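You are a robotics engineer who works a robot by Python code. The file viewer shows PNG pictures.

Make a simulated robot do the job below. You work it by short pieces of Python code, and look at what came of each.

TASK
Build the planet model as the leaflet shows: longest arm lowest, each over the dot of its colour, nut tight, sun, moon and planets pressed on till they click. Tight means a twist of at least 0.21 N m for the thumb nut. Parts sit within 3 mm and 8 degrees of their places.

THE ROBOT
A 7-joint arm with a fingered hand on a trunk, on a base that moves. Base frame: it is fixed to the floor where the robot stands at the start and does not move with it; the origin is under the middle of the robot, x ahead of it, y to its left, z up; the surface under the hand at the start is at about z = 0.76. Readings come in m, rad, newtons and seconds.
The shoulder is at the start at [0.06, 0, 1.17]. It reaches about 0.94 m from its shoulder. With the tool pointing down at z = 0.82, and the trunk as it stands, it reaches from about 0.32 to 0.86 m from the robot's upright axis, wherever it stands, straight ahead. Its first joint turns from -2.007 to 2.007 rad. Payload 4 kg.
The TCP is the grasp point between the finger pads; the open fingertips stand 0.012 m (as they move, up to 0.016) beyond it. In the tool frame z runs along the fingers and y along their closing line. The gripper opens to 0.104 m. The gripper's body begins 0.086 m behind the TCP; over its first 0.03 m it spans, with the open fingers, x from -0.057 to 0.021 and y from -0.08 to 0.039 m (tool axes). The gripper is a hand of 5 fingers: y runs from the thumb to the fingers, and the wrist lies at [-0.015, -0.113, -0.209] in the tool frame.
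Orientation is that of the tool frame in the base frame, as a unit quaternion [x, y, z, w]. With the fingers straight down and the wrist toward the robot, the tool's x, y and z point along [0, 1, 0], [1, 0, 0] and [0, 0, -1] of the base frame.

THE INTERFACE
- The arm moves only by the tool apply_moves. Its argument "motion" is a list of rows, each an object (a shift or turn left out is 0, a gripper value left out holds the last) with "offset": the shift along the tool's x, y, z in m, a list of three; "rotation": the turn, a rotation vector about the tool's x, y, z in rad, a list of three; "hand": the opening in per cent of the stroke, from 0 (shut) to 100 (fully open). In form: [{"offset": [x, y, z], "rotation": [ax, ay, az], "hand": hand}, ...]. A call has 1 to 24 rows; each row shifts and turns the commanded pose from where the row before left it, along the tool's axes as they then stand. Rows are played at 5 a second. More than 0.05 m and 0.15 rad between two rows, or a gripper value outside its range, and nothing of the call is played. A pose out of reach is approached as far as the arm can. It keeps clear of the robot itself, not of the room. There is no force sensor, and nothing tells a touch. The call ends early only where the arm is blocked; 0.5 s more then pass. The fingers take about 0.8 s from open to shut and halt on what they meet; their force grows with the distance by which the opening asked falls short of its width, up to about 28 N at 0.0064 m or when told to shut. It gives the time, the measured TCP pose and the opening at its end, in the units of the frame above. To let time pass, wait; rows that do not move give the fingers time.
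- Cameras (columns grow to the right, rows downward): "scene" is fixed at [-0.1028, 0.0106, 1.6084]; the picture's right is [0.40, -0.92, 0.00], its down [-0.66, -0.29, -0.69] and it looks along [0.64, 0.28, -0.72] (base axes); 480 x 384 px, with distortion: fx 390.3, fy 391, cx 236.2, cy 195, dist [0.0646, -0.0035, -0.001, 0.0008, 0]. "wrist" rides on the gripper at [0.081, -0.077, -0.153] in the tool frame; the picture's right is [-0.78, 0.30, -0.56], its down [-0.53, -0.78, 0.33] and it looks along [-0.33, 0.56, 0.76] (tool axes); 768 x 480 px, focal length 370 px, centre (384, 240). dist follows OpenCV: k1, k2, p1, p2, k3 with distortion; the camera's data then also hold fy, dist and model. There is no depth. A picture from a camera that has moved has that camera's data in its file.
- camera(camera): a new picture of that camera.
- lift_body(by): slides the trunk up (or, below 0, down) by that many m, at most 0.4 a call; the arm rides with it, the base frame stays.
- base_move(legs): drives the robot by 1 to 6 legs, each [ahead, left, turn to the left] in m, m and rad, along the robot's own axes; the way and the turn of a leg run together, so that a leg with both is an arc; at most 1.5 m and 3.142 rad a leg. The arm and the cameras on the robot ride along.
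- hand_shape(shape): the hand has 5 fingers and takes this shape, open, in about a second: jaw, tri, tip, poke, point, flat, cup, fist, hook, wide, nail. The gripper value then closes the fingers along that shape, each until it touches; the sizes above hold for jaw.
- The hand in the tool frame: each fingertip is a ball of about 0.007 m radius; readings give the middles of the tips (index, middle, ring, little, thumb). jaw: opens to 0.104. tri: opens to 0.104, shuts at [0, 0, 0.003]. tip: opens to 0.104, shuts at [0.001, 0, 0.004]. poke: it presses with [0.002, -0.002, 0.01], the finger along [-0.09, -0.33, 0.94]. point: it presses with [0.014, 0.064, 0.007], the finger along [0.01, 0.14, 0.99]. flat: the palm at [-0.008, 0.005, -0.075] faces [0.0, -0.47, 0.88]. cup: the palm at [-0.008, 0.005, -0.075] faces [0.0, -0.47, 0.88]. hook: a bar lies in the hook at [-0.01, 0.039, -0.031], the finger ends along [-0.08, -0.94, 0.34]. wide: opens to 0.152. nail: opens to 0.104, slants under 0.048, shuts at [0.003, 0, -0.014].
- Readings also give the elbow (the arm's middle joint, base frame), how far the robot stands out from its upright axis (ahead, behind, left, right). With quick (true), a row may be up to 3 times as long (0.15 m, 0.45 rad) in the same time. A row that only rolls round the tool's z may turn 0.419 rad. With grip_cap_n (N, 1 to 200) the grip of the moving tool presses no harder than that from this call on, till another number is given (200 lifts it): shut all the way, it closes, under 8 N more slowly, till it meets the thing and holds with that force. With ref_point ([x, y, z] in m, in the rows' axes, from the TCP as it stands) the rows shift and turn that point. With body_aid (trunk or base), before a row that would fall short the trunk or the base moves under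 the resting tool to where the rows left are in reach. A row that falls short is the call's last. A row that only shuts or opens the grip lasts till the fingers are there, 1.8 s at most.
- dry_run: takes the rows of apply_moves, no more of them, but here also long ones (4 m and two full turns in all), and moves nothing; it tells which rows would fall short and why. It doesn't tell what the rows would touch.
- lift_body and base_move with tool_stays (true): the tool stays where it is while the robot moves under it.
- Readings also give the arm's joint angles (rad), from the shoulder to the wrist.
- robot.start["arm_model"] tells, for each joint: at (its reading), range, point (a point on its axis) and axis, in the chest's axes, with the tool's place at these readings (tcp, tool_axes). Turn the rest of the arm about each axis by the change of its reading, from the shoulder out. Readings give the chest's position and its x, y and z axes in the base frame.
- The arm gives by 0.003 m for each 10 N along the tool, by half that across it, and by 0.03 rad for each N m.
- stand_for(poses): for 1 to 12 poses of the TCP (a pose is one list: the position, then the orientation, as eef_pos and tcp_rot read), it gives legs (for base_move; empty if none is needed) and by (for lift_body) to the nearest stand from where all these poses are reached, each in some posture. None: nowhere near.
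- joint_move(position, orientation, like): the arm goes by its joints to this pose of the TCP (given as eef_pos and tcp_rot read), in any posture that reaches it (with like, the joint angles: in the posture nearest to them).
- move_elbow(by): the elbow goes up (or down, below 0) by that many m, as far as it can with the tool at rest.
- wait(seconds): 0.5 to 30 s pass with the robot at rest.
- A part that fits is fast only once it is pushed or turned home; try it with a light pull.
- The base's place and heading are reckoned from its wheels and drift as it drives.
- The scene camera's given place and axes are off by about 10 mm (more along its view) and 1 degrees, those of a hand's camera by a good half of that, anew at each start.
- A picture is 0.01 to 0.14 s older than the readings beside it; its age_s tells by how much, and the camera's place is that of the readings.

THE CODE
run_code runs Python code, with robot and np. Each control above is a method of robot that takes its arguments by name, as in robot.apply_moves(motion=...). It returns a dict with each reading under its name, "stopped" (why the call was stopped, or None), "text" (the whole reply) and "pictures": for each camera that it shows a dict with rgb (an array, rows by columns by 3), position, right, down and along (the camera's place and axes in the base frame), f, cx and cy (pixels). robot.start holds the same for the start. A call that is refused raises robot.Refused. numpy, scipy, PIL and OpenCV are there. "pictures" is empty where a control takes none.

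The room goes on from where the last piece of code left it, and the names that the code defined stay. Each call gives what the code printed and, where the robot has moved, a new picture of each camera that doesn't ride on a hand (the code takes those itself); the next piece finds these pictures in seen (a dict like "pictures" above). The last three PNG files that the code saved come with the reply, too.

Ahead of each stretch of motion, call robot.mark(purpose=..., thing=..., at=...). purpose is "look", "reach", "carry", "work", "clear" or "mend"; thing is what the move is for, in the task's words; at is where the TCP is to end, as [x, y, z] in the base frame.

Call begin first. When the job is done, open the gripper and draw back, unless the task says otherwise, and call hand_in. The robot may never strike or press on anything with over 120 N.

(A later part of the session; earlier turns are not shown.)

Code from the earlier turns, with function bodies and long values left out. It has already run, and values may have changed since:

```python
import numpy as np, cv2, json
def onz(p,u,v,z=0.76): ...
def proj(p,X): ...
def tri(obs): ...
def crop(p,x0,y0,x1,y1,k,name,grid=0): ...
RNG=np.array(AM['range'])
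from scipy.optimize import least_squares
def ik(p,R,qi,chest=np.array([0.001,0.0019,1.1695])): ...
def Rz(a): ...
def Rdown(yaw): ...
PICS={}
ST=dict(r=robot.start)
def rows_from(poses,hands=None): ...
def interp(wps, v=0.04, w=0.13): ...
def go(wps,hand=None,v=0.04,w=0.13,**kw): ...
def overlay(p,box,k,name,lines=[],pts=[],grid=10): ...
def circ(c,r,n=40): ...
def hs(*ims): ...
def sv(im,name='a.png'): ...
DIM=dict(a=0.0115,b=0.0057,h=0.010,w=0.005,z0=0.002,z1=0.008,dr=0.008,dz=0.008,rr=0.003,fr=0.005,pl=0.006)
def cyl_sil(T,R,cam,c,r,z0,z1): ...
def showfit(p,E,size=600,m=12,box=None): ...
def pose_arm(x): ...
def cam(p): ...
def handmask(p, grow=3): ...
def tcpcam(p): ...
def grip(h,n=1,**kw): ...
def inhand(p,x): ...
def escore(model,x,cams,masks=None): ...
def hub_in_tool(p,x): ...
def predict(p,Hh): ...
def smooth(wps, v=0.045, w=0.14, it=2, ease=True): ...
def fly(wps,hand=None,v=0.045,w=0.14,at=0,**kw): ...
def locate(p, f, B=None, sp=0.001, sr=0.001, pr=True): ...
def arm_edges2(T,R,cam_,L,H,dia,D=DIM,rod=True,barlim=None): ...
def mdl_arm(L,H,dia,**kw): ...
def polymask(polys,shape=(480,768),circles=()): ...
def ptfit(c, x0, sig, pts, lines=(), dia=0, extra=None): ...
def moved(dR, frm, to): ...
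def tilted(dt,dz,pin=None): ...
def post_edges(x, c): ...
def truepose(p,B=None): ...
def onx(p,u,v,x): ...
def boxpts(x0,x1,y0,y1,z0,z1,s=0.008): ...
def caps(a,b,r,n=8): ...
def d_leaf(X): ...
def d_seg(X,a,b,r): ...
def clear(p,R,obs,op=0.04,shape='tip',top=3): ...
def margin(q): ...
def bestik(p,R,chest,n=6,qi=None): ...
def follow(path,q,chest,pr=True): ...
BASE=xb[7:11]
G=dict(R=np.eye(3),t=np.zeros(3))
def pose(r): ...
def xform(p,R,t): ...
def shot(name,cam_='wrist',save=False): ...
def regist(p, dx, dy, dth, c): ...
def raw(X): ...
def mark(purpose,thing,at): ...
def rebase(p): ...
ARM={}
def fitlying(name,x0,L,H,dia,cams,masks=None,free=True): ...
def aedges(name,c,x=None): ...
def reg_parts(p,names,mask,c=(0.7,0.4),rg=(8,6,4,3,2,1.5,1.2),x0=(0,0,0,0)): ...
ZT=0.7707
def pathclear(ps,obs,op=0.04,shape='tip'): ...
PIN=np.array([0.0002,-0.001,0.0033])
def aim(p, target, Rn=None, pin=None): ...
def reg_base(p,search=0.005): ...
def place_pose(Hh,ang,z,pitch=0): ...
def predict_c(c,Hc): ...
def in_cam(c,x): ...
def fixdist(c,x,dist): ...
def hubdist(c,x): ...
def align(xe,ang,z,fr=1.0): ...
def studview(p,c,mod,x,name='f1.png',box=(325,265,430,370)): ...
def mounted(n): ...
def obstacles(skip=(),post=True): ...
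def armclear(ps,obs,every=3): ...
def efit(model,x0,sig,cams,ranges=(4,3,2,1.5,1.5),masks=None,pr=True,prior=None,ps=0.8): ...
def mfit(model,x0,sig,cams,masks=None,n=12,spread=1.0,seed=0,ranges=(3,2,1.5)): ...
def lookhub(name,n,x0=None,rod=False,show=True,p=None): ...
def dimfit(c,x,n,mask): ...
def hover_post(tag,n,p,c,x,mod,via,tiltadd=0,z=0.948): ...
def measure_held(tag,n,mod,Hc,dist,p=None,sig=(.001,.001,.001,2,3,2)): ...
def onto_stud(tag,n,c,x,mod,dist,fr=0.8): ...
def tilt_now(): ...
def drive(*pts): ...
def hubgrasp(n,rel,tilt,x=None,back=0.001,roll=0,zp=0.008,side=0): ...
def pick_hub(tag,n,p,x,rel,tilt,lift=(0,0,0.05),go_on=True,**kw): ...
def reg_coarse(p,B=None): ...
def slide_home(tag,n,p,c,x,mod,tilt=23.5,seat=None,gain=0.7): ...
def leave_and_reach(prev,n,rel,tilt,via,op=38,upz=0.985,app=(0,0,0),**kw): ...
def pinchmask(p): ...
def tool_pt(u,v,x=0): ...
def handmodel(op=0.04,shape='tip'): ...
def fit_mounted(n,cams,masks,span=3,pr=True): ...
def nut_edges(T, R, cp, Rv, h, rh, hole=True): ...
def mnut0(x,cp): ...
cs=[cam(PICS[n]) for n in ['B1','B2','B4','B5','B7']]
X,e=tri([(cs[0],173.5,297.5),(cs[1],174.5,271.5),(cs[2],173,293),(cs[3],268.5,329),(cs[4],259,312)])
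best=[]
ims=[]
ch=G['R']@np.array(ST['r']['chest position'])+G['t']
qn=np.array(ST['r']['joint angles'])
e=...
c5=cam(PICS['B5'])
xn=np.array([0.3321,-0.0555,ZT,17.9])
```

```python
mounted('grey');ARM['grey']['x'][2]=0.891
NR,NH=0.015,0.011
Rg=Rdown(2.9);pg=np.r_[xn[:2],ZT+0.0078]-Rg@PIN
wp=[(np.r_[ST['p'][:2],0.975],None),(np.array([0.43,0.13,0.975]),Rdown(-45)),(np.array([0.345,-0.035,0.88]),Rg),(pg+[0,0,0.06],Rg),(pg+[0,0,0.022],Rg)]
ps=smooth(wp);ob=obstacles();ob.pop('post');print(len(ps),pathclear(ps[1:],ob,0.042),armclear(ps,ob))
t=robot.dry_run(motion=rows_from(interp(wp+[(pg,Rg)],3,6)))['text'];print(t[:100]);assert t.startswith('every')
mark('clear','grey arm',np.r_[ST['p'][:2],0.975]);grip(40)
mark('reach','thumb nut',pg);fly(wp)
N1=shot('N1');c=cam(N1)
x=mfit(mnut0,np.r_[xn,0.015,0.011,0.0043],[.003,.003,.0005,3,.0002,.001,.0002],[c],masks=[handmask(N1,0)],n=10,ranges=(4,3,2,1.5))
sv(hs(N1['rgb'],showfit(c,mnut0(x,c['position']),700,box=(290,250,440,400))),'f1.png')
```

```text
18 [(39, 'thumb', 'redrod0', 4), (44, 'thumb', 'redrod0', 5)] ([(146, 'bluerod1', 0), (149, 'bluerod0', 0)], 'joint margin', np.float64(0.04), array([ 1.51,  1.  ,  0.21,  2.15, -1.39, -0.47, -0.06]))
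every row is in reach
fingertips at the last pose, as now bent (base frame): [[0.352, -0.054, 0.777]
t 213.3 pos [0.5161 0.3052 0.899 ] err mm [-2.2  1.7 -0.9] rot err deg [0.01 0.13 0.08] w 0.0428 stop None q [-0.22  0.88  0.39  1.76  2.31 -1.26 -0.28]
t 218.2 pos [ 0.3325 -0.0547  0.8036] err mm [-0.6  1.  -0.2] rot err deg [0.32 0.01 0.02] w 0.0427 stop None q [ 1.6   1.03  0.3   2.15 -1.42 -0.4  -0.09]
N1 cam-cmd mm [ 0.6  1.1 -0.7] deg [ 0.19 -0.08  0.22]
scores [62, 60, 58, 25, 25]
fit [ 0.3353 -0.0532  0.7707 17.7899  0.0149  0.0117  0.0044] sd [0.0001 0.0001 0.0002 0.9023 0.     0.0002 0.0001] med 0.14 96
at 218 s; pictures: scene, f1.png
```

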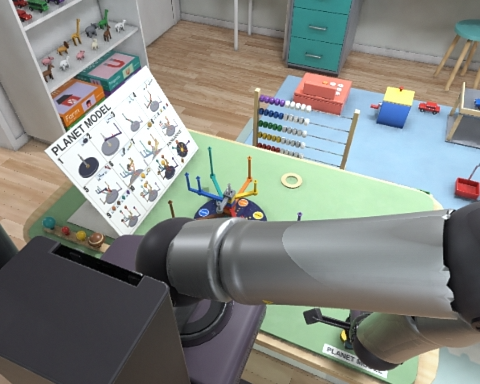

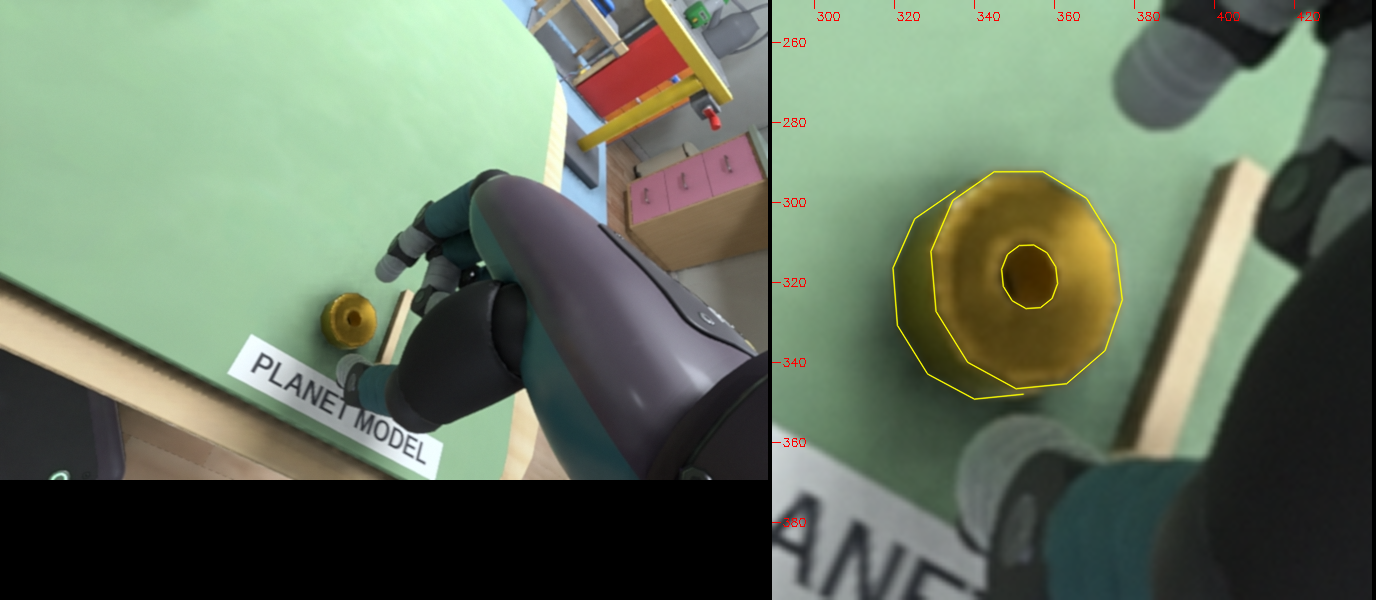

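```python
NH=0.012
def mnut(x,cp):
    T,R=pose_arm(x);return nut_edges(T,R,cp,0.015,NH,0.0043)
xn2=np.r_[x[:2],ZT,x[3],0,0]
pg=aim(N1,xn2[:3]+[0,0,0.008],Rg)
go([(pg+[0,0,0.008],Rg,0.015),(pg,Rg,0.008)])
N2=shot('N2');c=cam(N2)
xn3=mfit(mnut,xn2,[.002,.002,.0006,2,.05,.05],[c],masks=[handmask(N2,0)],n=10,ranges=(4,3,2,1.5))
tp,tR=tcpcam(N2);print('left to go',((xn3[:3]+[0,0,0.008]-(tp+tR@PIN))*1e3).round(1),ST['r']['fingertips'])
ft=np.array(ST['r']['fingertips']);sv(overlay(c,(300,250,440,390),7,None,mnut(xn3,c['position']),pts=[tp+tR@ft[0],tp+tR@ft[4]]),'f1.png')
```

```text
t 219.1 pos [ 0.3364 -0.0545  0.7832] err mm [0.7 0.  0.4] rot err deg [ 0.33 -0.15  0.02] w 0.0427 stop None q [ 1.58  1.09  0.28  2.12 -1.34 -0.41 -0.18]
N2 cam-cmd mm [-0.6  0.5 -1. ] deg [ 0.23 -0.1   0.21]
scores [64, 63, 63, 63, 63]
fit [ 0.3336 -0.053   0.7701 17.5705 -0.0009  0.0012] sd [0.0001 0.0001 0.0002 0.718  0.025  0.0249] med 0.26 97
left to go [-0.5  0.8 -0.3] [[-0.0001, 0.0277, 0.0042], [-0.0094, -0.0039, -0.0468], [-0.025, -0.0066, -0.0548], [-0.0358, -0.0086, -0.0615], [0.0002, -0.0287, 0.0028]]
at 219 s; pictures: scene, f1.png
```

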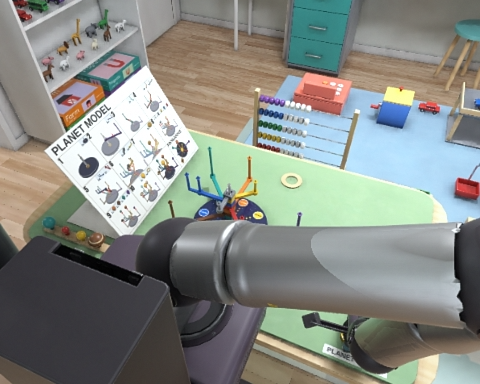

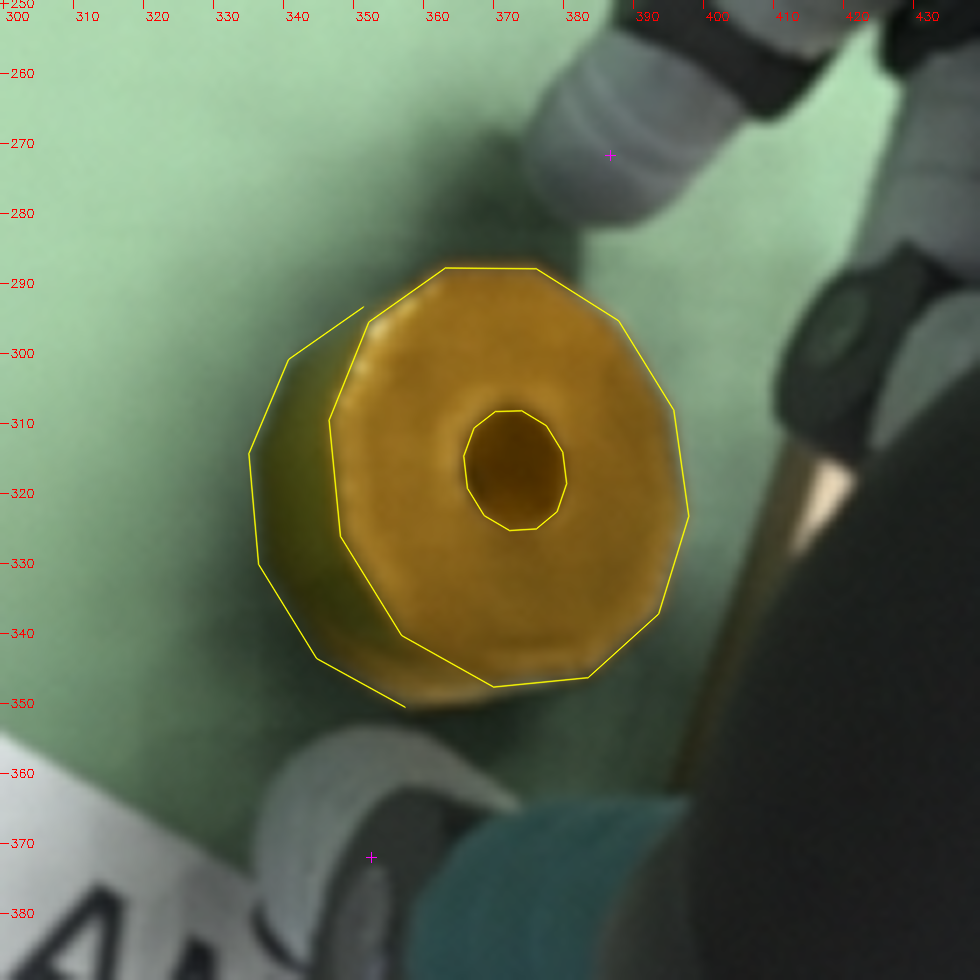

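```python
grip(0);print(ST['r']['fingertips'])
mark('carry','thumb nut',np.r_[BASE[:2],0.945])
fly([(ST['p']+[0,0,0.012],None),(ST['p']+[0.004,0.006,0.06],None)],v=0.02)
N3=shot('N3');c3=cam(N3);PM=pinchmask(N3)
x0=predict(N3,hub_in_tool(N2,xn3))
xn4=mfit(mnut,x0,[.0012,.0012,.0008,3,3,3],[c3],masks=[PM],n=12)
print('in hand',inhand(N3,xn4),hubdist(c3,xn4),hubdist(c,xn3),ST['r']['fingertips'])
sv(hs(crop(N3,320,265,420,365,8,None,10),overlay(c3,(320,265,420,365),8,None,mnut(xn4,c3['position']))),'f1.png')
```

```text
t 221.0 pos [ 0.3362 -0.0546  0.7829] err mm [ 0.5 -0.1  0.1] rot err deg [0.32 0.01 0.02] w 0.0202 stop None q [ 1.58  1.09  0.28  2.12 -1.34 -0.41 -0.18]
[[0.0008, 0.0169, 0.0043], [-0.0087, -0.0042, -0.0541], [-0.0243, -0.0074, -0.0621], [-0.036, -0.0081, -0.0677], [-0.0004, -0.0184, 0.0023]]
t 222.6 pos [ 0.3391 -0.0475  0.8412] err mm [-0.6  1.  -1.6] rot err deg [0.32 0.01 0.02] w 0.0203 stop None q [ 1.61  0.9   0.34  2.22 -1.51 -0.38  0.07]
N3 cam-cmd mm [-1.2  0.4 -1.7] deg [0.28 0.05 0.16]
scores [42, 40, 40, 40, 40]
fit [ 0.3383 -0.0472  0.829  19.2767  3.0022  1.7132] sd [0.0002 0.0001 0.0003 1.0186 0.6701 0.4325] med 0.2 64
in hand (array([ 0.0009, -0.0001,  0.012 ]), array([ 0.6258,  3.3992, -0.0449])) 0.1897080761183015 0.1885477512928677 [[0.0008, 0.0169, 0.0043], [-0.0088, -0.0018, -0.0589], [-0.0256, -0.0054, -0.0661], [-0.037, -0.0049, -0.0713], [0.0, -0.0177, 0.003]]
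at 223 s; pictures: scene, f1.png
```

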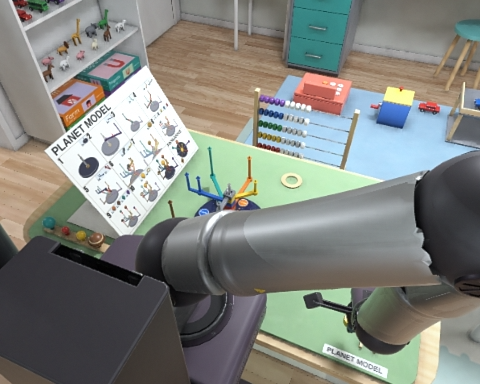

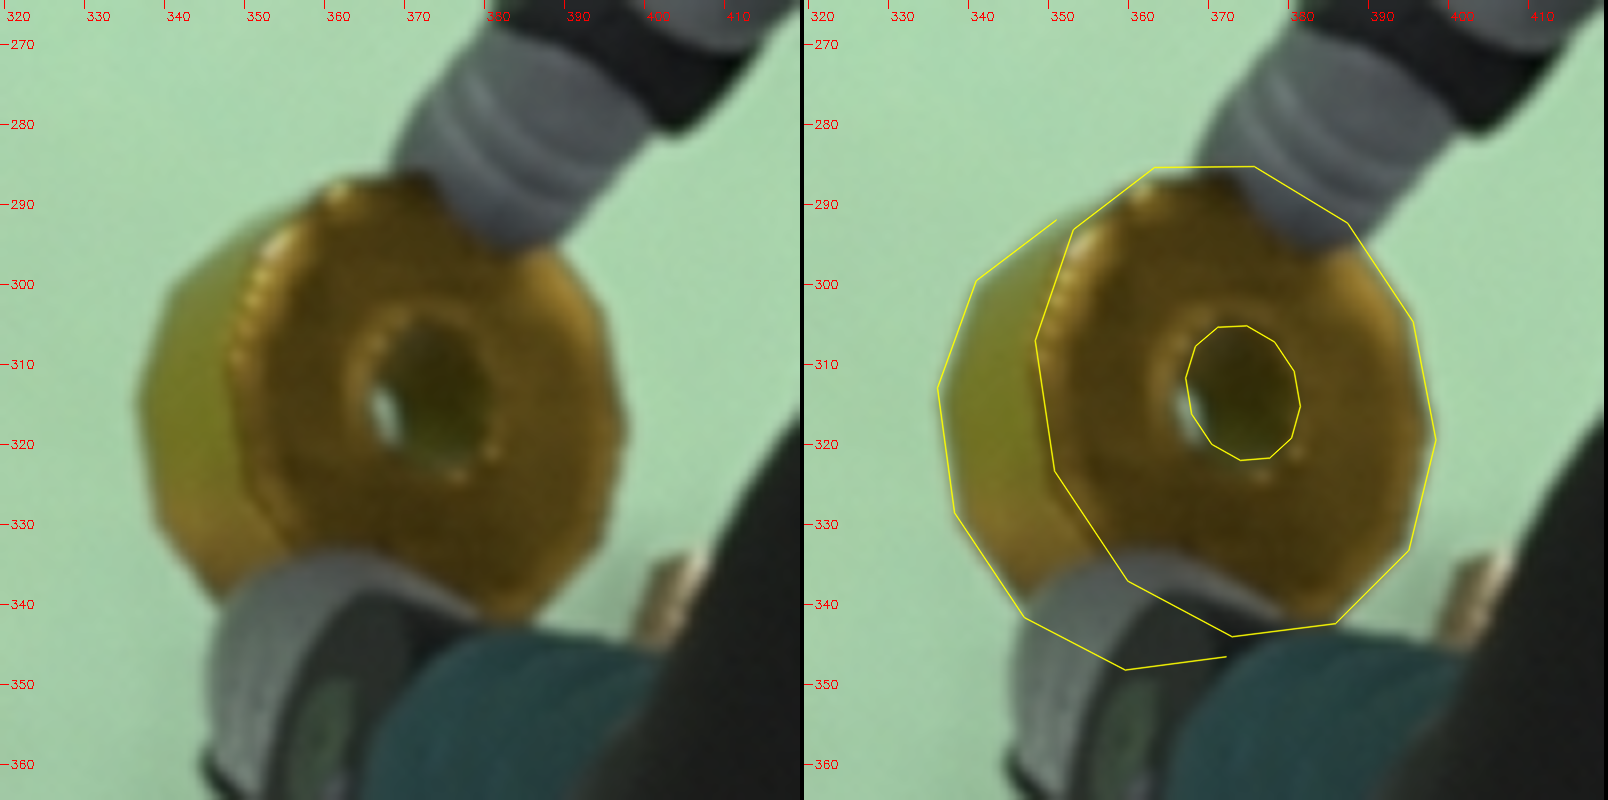

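```python
from scipy.spatial import ConvexHull
from scipy.ndimage import map_coordinates
def radial_pts(p,cen,angs,r0,r1,feat,mask=None,thr=None):
    # subpixel crossing of a feature along rays from cen (inside -> outside)
    F=feat(p['rgb'].astype(float));out=[]
    rs=np.arange(r0,r1,0.1)
    for a in np.radians(angs):
        u=cen[0]+rs*np.cos(a);v=cen[1]+rs*np.sin(a);f=map_coordinates(F,[v,u],order=1)
        g=np.gradient(cv2.GaussianBlur(f[:,None],(1,0),sigmaX=0.1,sigmaY=5).ravel());i=np.argmax(g)
        if mask is not None and mask[int(round(v[i])),int(round(u[i]))]: continue
        out.append((u[i],v[i],g[i]*10))
    return np.array(out)
def nut_hull(c,x,ch_=0.0007,Rv=0.015,h=0.012):
    T,R=pose_arm(x);a=np.radians(np.arange(12)*30.);U=np.stack([np.cos(a),np.sin(a),0*a],1)
    P=np.vstack([U*(Rv-ch_),U*Rv+[0,0,ch_],U*Rv+[0,0,h-ch_],U*(Rv-ch_)+[0,0,h]])@R.T+T
    return ConvexHull(proj(c,P)).equations
featg=lambda I:I[...,1]*0.5+I[...,2]*0.7-I[...,0]*0.4
pts=radial_pts(N3,(367,316),np.r_[np.arange(132,268,3),np.arange(-42,45,3)],20,40,featg)
def fitsil(c,x0,pts,sig,extra=None,**kw):
    x0=np.array(x0,float);sig=np.array(sig)
    def f(y):
        x=x0+y*sig;E=nut_hull(c,x,**kw);d=(pts[:,:2]@E[:,:2].T+E[:,2]).max(1)
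        return np.r_[d/0.2,y,[] if extra is None else extra(x)]
    s=least_squares(f,np.zeros(6),loss='soft_l1');sd=np.sqrt(np.diag(np.linalg.inv(s.jac.T@s.jac)))*sig
    return x0+s.x*sig,sd,np.sqrt(np.mean(s.fun[:len(pts)]**2))*0.2
for ch_ in (0.0003,0.0007,0.0012):
  for h in (0.011,0.012):
    xs,sd,rms=fitsil(c3,x0,pts,[.003,.003,.002,6,6,6],ch_=ch_,h=h);print(ch_,h,xs,sd[3:],round(rms,3),inhand(N3,xs),hubdist(c3,xs))
xs,sd,rms=fitsil(c3,x0,pts,[.003,.003,.002,6,6,6])
T,R=pose_arm(xs)
im=overlay(c3,(320,265,420,365),10,None,mnut(xs,c3['position'])+[(circ([0,0,0],0.0043)@R.T+T,(255,0,0))])
for u,v,_ in pts: cv2.circle(im,(int((u-320+.5)*10),int((v-265+.5)*10)),2,(0,0,255),-1)
sv(im,'f1.png')
```

```text
0.0003 0.011 [ 0.339  -0.0476  0.8293 22.658  -1.9753 -3.3287] [0.4838 0.6681 0.6705] 0.939 (array([0.0004, 0.0005, 0.0118]), array([-2.3107, -3.1045, -0.0574])) 0.18933169924918428
0.0003 0.012 [ 0.3396 -0.0481  0.8272 22.3041 -0.9089 -1.178 ] [0.4687 0.5726 0.5901] 0.901 (array([-0.0001,  0.0011,  0.0138]), array([-0.7449, -1.2879, -0.0093])) 0.1916876584714606
0.0007 0.011 [ 0.3385 -0.0472  0.8305 22.7855 -2.5344 -5.0929] [0.5132 0.7452 0.736 ] 0.966 (array([0.0009, 0.0001, 0.0106]), array([-3.7138, -4.3072, -0.1126])) 0.18787868127359925
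0.0007 0.012 [ 0.3391 -0.0477  0.8285 22.5426 -1.8167 -2.8039] [0.4974 0.6511 0.653 ] 0.932 (array([0.0003, 0.0006, 0.0126]), array([-1.8932, -2.7524, -0.0445])) 0.19011684191357722
0.0012 0.011 [ 0.3381 -0.0468  0.8317 22.762  -3.4936 -7.7161] [0.5556 0.8555 0.8613] 0.984 (array([ 0.0012, -0.0003,  0.0093]), array([-5.7633, -6.2011, -0.2352])) 0.18633446244910484
0.0012 0.012 [ 0.3385 -0.0472  0.83   22.7862 -2.5263 -5.0797] [0.5133 0.7445 0.7346] 0.966 (array([0.0008, 0.0001, 0.0111]), array([-3.7047, -4.2946, -0.112 ])) 0.18831361313323733
at 223 s; pictures: f1.png
```

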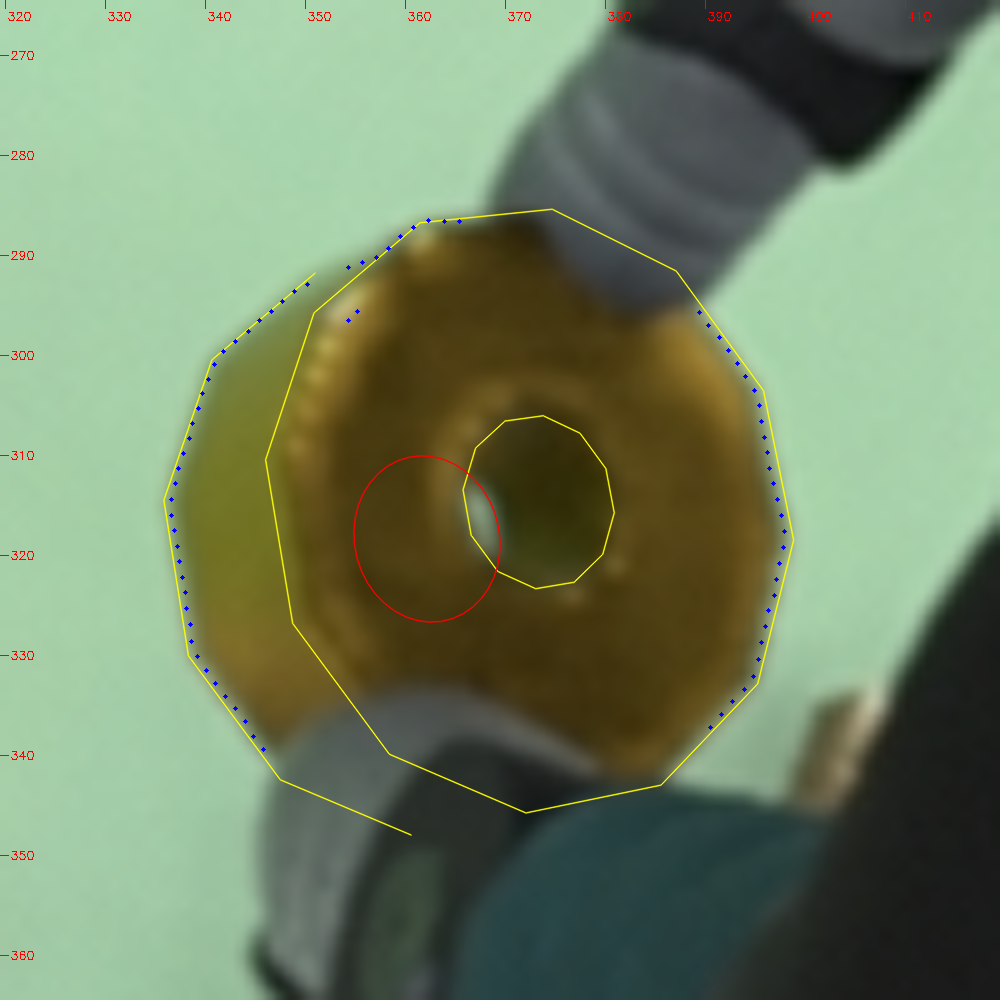

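```python
def nutfit(p,c,x0,sig=(.002,.002,.0012,5,1.5,1.5),angs=np.r_[np.arange(132,225,3),np.arange(-42,45,3)],show=True,feat=featg):
    T,R=pose_arm(x0);cen=proj(c,T+R@[0,0,0.006]);pts=radial_pts(p,cen,angs,24,36,feat)
    d=pts[:,:2]-cen;pts[:,:2]+=0.35*d/np.linalg.norm(d,axis=1)[:,None]
    xs,sd,rms=fitsil(c,x0,pts,sig,ch_=0.0005);print('nut',xs,round(rms,2),'dist',hubdist(c,xs))
    if show:
        T,R=pose_arm(xs);im=overlay(c,(320,265,420,365),8,None,mnut(xs,c['position'])+[(circ([0,0,0],0.0043)@R.T+T,(255,0,0))])
        for u,v,_ in pts: cv2.circle(im,(int((u-320+.5)*8),int((v-265+.5)*8)),2,(0,0,255),-1)
        sv(hs(crop(p,320,265,420,365,8,None,10),im),'f1.png')
    return xs
xn5=nutfit(N3,c3,x0);print(inhand(N3,xn5))
Hn=hub_in_tool(N3,xn5);Hcn=in_cam(c3,xn5)
YS=195;RP=Rdown(YS);pP=np.r_[BASE[:2],0.948]-RP@Hn[0]
wp=[(np.array([0.37,0.02,0.975]),Rdown(55)),(np.array([0.45,0.18,0.985]),Rdown(130)),(pP+[0,0,0.02],RP),(pP,RP)]
ps=smooth(wp);ob=obstacles();print(len(ps),pathclear(ps,ob,0.02),armclear(ps,ob))
pass_=interp(wp+[(pP-[0,0,0.015],RP)]+[(pP-[0,0,0.015],Rdown(YS-a)) for a in (90,180,270,345)],3,6)
print(robot.dry_run(motion=rows_from(pass_))['text'])
```

```text
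nut [ 0.3383 -0.0468  0.83   23.3018 -1.1638 -1.107 ] 0.08 dist 0.1883309923503962
(array([ 0.0012, -0.0001,  0.011 ]), array([-0.5563, -1.5068, -0.0112]))
26 [(17, 'thumb', 'post', 25), (29, 'thumb', 'post', 24)] ([(193, 'orangerod0', 25), (194, 'tealrod0', 25)], 'joint margin', np.float64(0.02), array([-0.62,  0.87, -0.48,  1.53, -2.84, -1.49, -0.22]))
every row is in reach
fingertips at the last pose, as now bent (base frame): [[0.504, 0.295, 0.94], [0.515, 0.313, 1.003], [0.51, 0.328, 1.01], [0.504, 0.338, 1.015], [0.534, 0.313, 0.941]]
at 223 s; pictures: scene, f1.png
```

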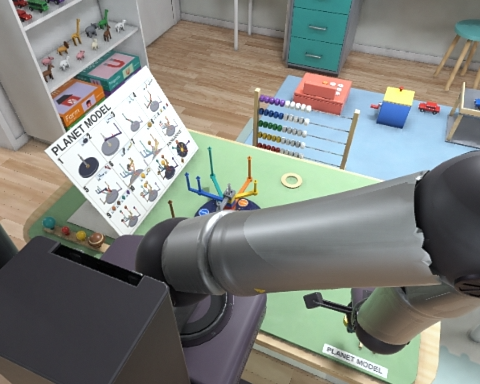

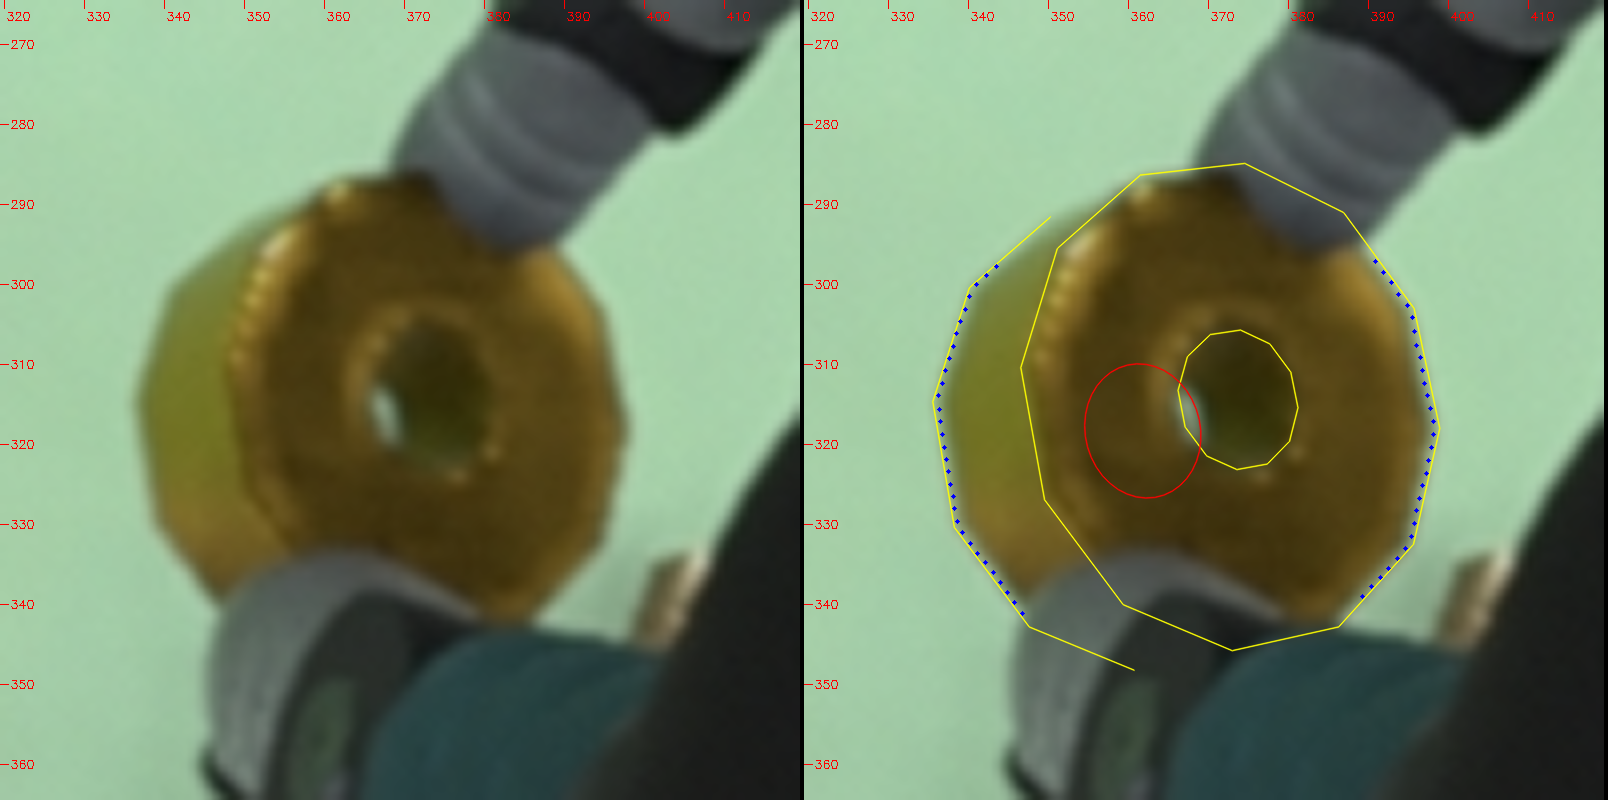

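```python
YS=178;RP=Rdown(YS);pP=np.r_[BASE[:2],0.946]-RP@Hn[0]
wp=[(np.array([0.37,0.02,0.975]),Rdown(52)),(np.array([0.45,0.18,0.985]),Rdown(122)),(pP+[0,0,0.024],RP),(pP,RP)]
fly(wp)
N4=shot('N4');c4,t4,R4=truepose(N4);x4p=predict_c(c4,Hcn);print('pred',x4p,((x4p[:2]-BASE[:2])*1e3).round(1));print(ST['r']['text'])
T,R=pose_arm(x4p)
sv(hs(N4['rgb'],overlay(c4,(300,265,420,385),7,None,mnut(x4p,c4['position'])+[(circ(np.r_[BASE[:2],0.934],0.003),(255,0,0))])),'f1.png')
```

```text
t 228.7 pos [0.5171 0.3047 0.9554] err mm [-0.1 -0.1 -1.6] rot err deg [-0.   -0.16  0.06] w 0.0198 stop None q [-0.42  0.82 -0.27  1.56 -2.83 -1.44  0.04]
N4 cam-cmd mm [-2.  -0.3 -0.7] deg [ 0.07 -0.37  0.28]
locate n 16 d mm/mrad [ 0.71  0.9   0.13  0.06 -0.25 -1.27] rms 0.09
  true-cmd mm [-1.2  0.7 -0.6] true [0.516  0.3055 0.9564]
pred [   0.5162    0.3043    0.9454 -161.5409   -0.7129   -1.3346] [-1.1  0.7]
time: 228.7
eef_pos: [0.5197, 0.3035, 0.9554]
tcp_rot: [-0.695, 0.719, -0.001, 0.001]
gripper_width: 0.0198
shape: tip
fingertips: [[0.0016, 0.0176, 0.0045], [-0.0088, -0.0018, -0.0589], [-0.0252, -0.0039, -0.0662], [-0.037, -0.0049, -0.0713], [0.0, -0.0177, 0.003]]
joint angles: [-0.417, 0.815, -0.272, 1.562, -2.827, -1.442, 0.044]
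elbow: [0.3758, 0.3052, 1.4089]
joints allow a turn about the tool's z of: [6.283, -3.142]
trunk travel left (down, up): [-0.75, 0.24]
robot x, y, heading: [0.0864, 0.2021, 0.001]
stands out: [0.601, 0.276, 0.276, 0.276]
chest position: [0.0877, 0.2058, 1.17]
chest axes: [[1.0, -0.0022, -0.0017], [0.0022, 1.0, -0.0012], [0.0017, 0.0012, 1.0]]
at 229 s; pictures: scene, f1.png
```

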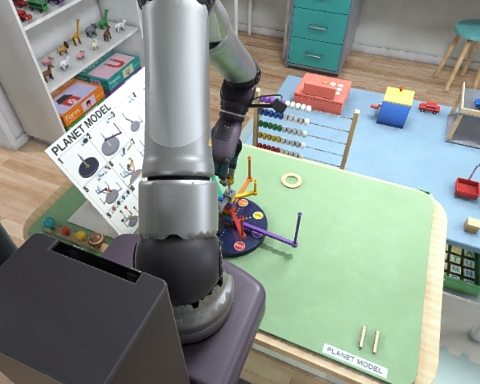

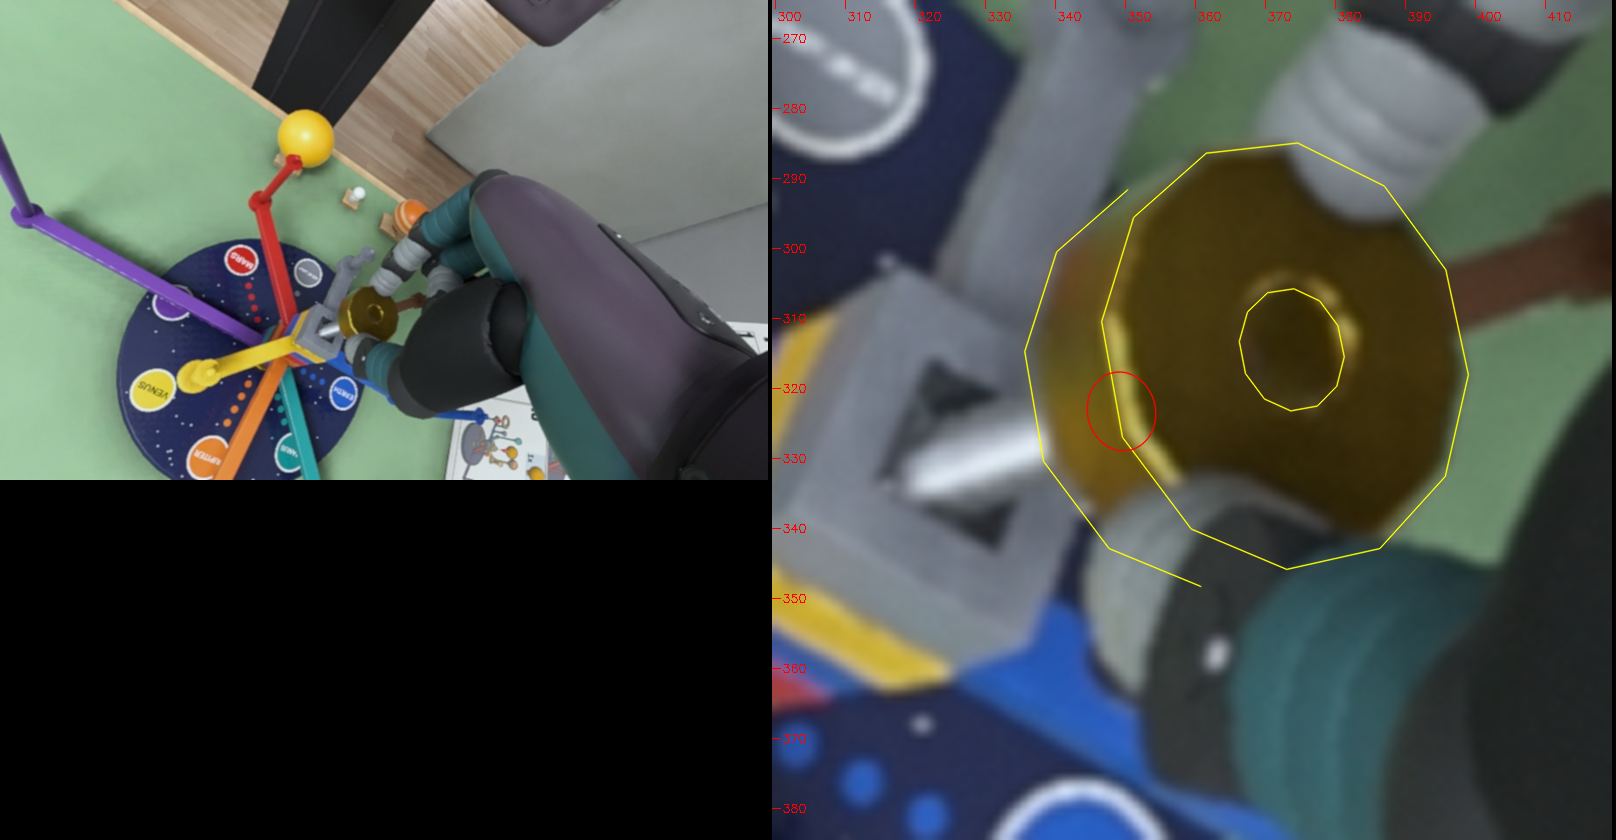

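```python
PM=pinchmask(N4)
xe=efit(mnut,x4p,[.0006,.0006,.0006,3,2,2],[c4],masks=[PM],ranges=(2,1.5,1.2));xe=fixdist(c4,xe,hubdist(c4,x4p));print(xe)
xm=(xe+x4p)/2
d=np.r_[(BASE[:2]-xm[:2])*0.8,0]
go([(ST['p']+d+[0,0,0.9355-xm[2]],None,0.005)])
N5=shot('N5');c5,t5,R5=truepose(N5);x5p=predict_c(c5,in_cam(c4,xm));print('pred',x5p,((x5p[:2]-BASE[:2])*1e3).round(1))
def nutview(p,c,x,name='f1.png',box=(305,265,415,375)):
    T,R=pose_arm(x);cp=c['position']
    st=cyl_sil(np.r_[BASE[:2],0],np.eye(3),cp,np.zeros(2),0.004,0.904,0.933)
    sv(hs(crop(p,*box,8,None,10),overlay(c,box,8,None,mnut(x,cp)+[(circ(np.r_[BASE[:2],0.934],0.003),(255,0,0)),(circ([0,0,0],0.0043)@R.T+T,(0,255,255))]+[(e,(255,0,0)) for e in st])),name)
nutview(N5,c5,x5p)
```

```text
fit [   0.5162    0.3042    0.9451 -161.6486    0.1625   -0.4783] sd [0.0002 0.0001 0.0002 1.0741 0.6087 0.3605] med 0.23 57
[   0.5164    0.3041    0.9454 -161.6486    0.1625   -0.4783]
t 229.6 pos [0.518  0.3048 0.9471] err mm [-0.   0.5 -0. ] rot err deg [-0.   -0.16  0.06] w 0.0198 stop None q [-0.46  0.84 -0.33  1.56 -2.79 -1.44  0.01]
N5 cam-cmd mm [-1.4  0.1 -0. ] deg [ 0.05 -0.31  0.06]
locate n 16 d mm/mrad [ 0.24  0.75  0.24  0.23 -0.29  1.39] rms 0.1
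  true-cmd mm [-1.2  0.8  0.2] true [0.5168 0.3051 0.9473]
pred [   0.5171    0.3038    0.9363 -161.6629   -0.3251   -0.917 ] [-0.2  0.2]
at 230 s; pictures: scene, f1.png
```

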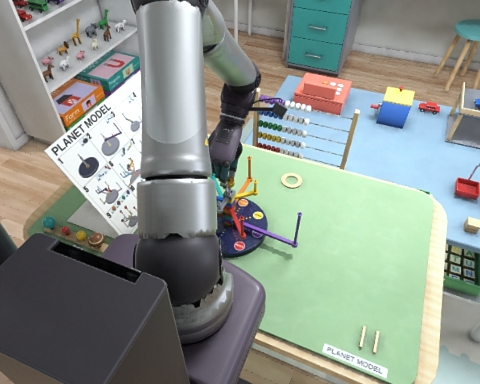

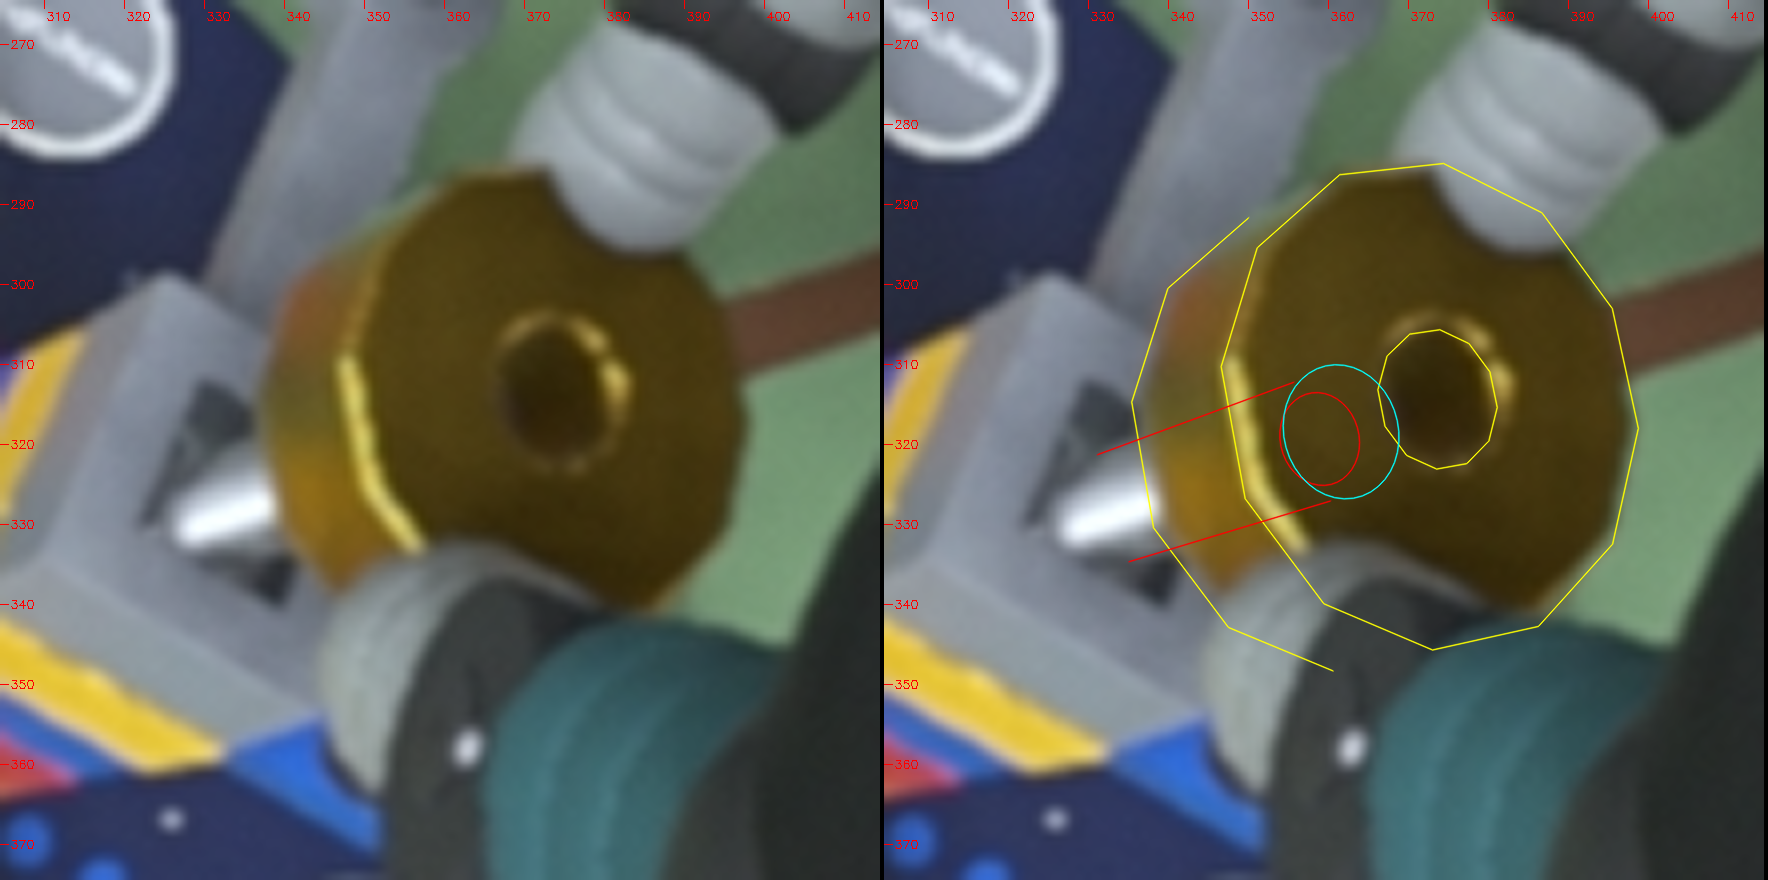

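```python
mark('work','thumb nut',np.r_[BASE[:2],0.915])
Hc5=in_cam(c5,x5p)
go([(ST['p']+[0.0003,0,-0.006],None,0.003)])
N6=shot('N6');c6,t6,R6=truepose(N6);x6p=predict_c(c6,Hc5);print('pred',x6p,((x6p[:2]-BASE[:2])*1e3).round(1),ST['r']['fingertips'])
nutview(N6,c6,x6p)
```

```text
t 230.5 pos [0.5177 0.3058 0.9411] err mm [-0.6  1.5 -0. ] rot err deg [-0.   -0.16  0.06] w 0.0198 stop None q [-0.52  0.88 -0.43  1.55 -2.72 -1.45 -0.05]
N6 cam-cmd mm [-1.2  0.9 -0. ] deg [ 0.05 -0.31  0.19]
locate n 16 d mm/mrad [ 0.41 -0.08  0.28 -0.02 -0.31  0.1 ] rms 0.09
  true-cmd mm [-0.7  0.8  0.2] true [0.5176 0.3051 0.9413]
pred [   0.5179    0.3038    0.9303 -161.612    -0.3291   -0.9053] [0.6 0.2] [[0.0016, 0.0176, 0.0045], [-0.0088, -0.0018, -0.0589], [-0.0252, -0.0039, -0.0662], [-0.037, -0.0049, -0.0713], [0.0, -0.0177, 0.003]]
at 230 s; pictures: scene, f1.png
```

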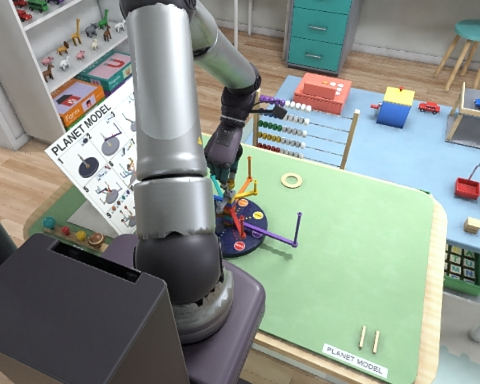

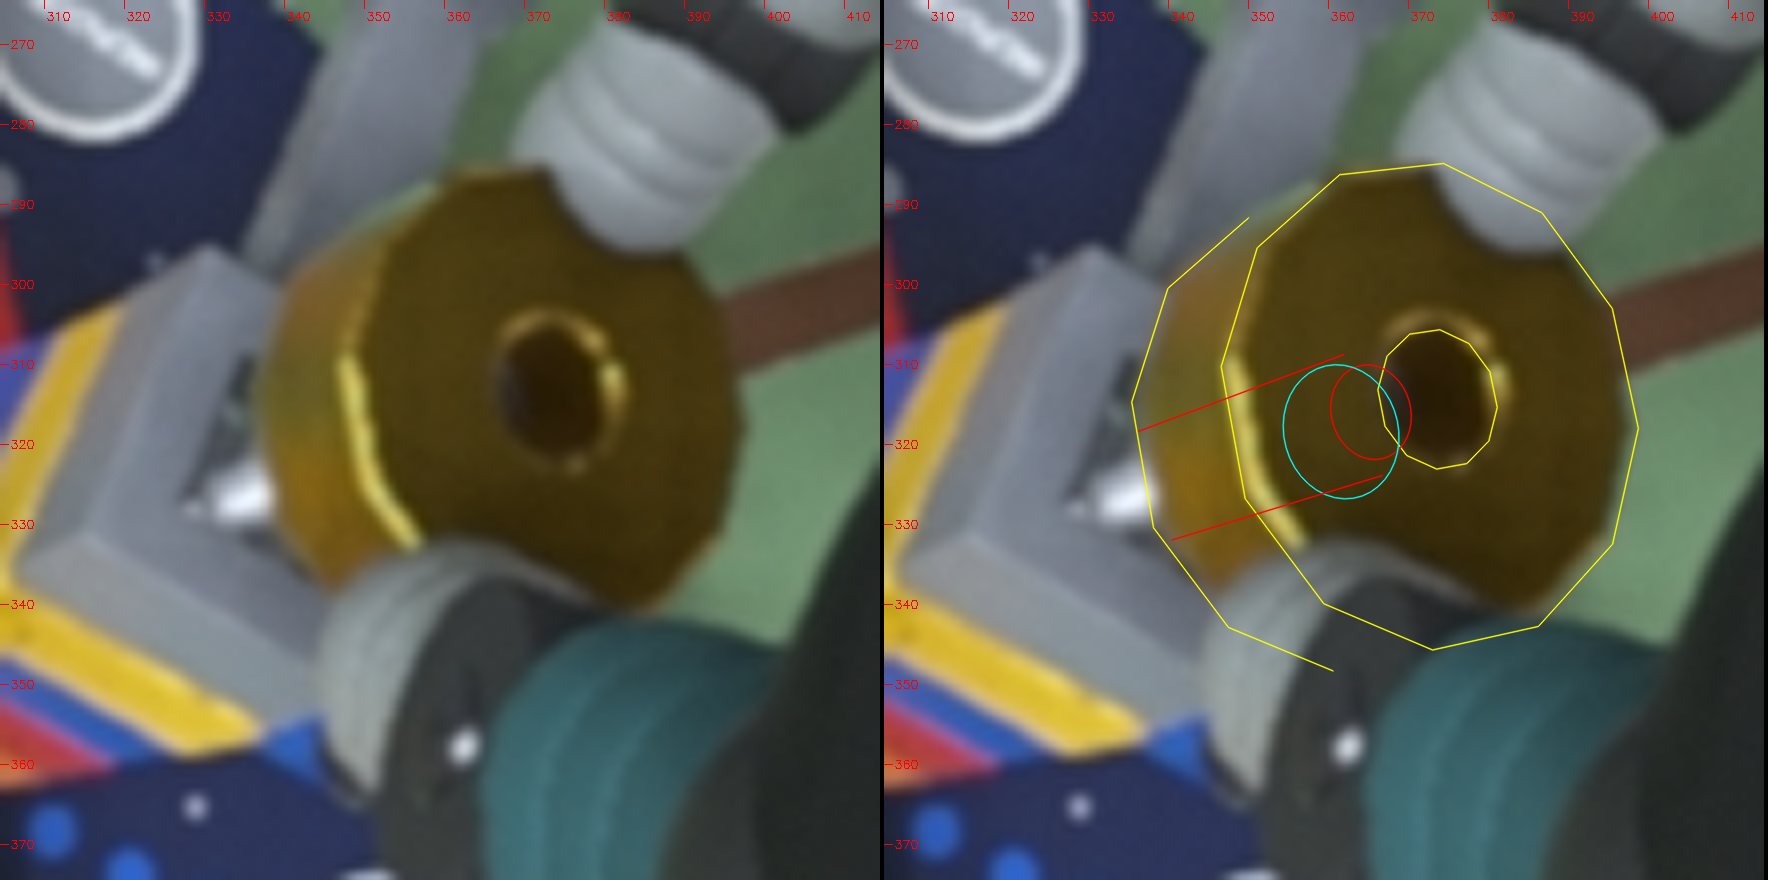

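```python
go([(ST['p']+[-0.0004,0,-0.004],None,0.004)])
N7=shot('N7');c7,t7,R7=truepose(N7);x7p=predict_c(c7,Hc5);print('pred',x7p,((x7p[:2]-BASE[:2])*1e3).round(1),ST['r']['fingertips'])
nutview(N7,c7,x7p)
```

```text
t 231.3 pos [0.5165 0.3046 0.9365] err mm [-1.4  0.3 -0.6] rot err deg [-0.   -0.16  0.22] w 0.0198 stop None q [-0.56  0.9  -0.5   1.56 -2.67 -1.46 -0.09]
N7 cam-cmd mm [-0.6  0.4  1.1] deg [ 0.   -0.39  0.25]
locate n 16 d mm/mrad [-0.12  0.59 -0.88  0.15 -0.22 -0.45] rms 0.09
  true-cmd mm [-0.7  1.1  0.2] true [0.5172 0.3054 0.9373]
pred [   0.5175    0.3041    0.9263 -161.5828   -0.2722   -0.8414] [0.2 0.5] [[0.0003, 0.0169, 0.0042], [-0.0088, -0.0018, -0.0589], [-0.0252, -0.0039, -0.0662], [-0.037, -0.0049, -0.0713], [0.0043, -0.0178, 0.0024]]
at 231 s; pictures: scene, f1.png
```

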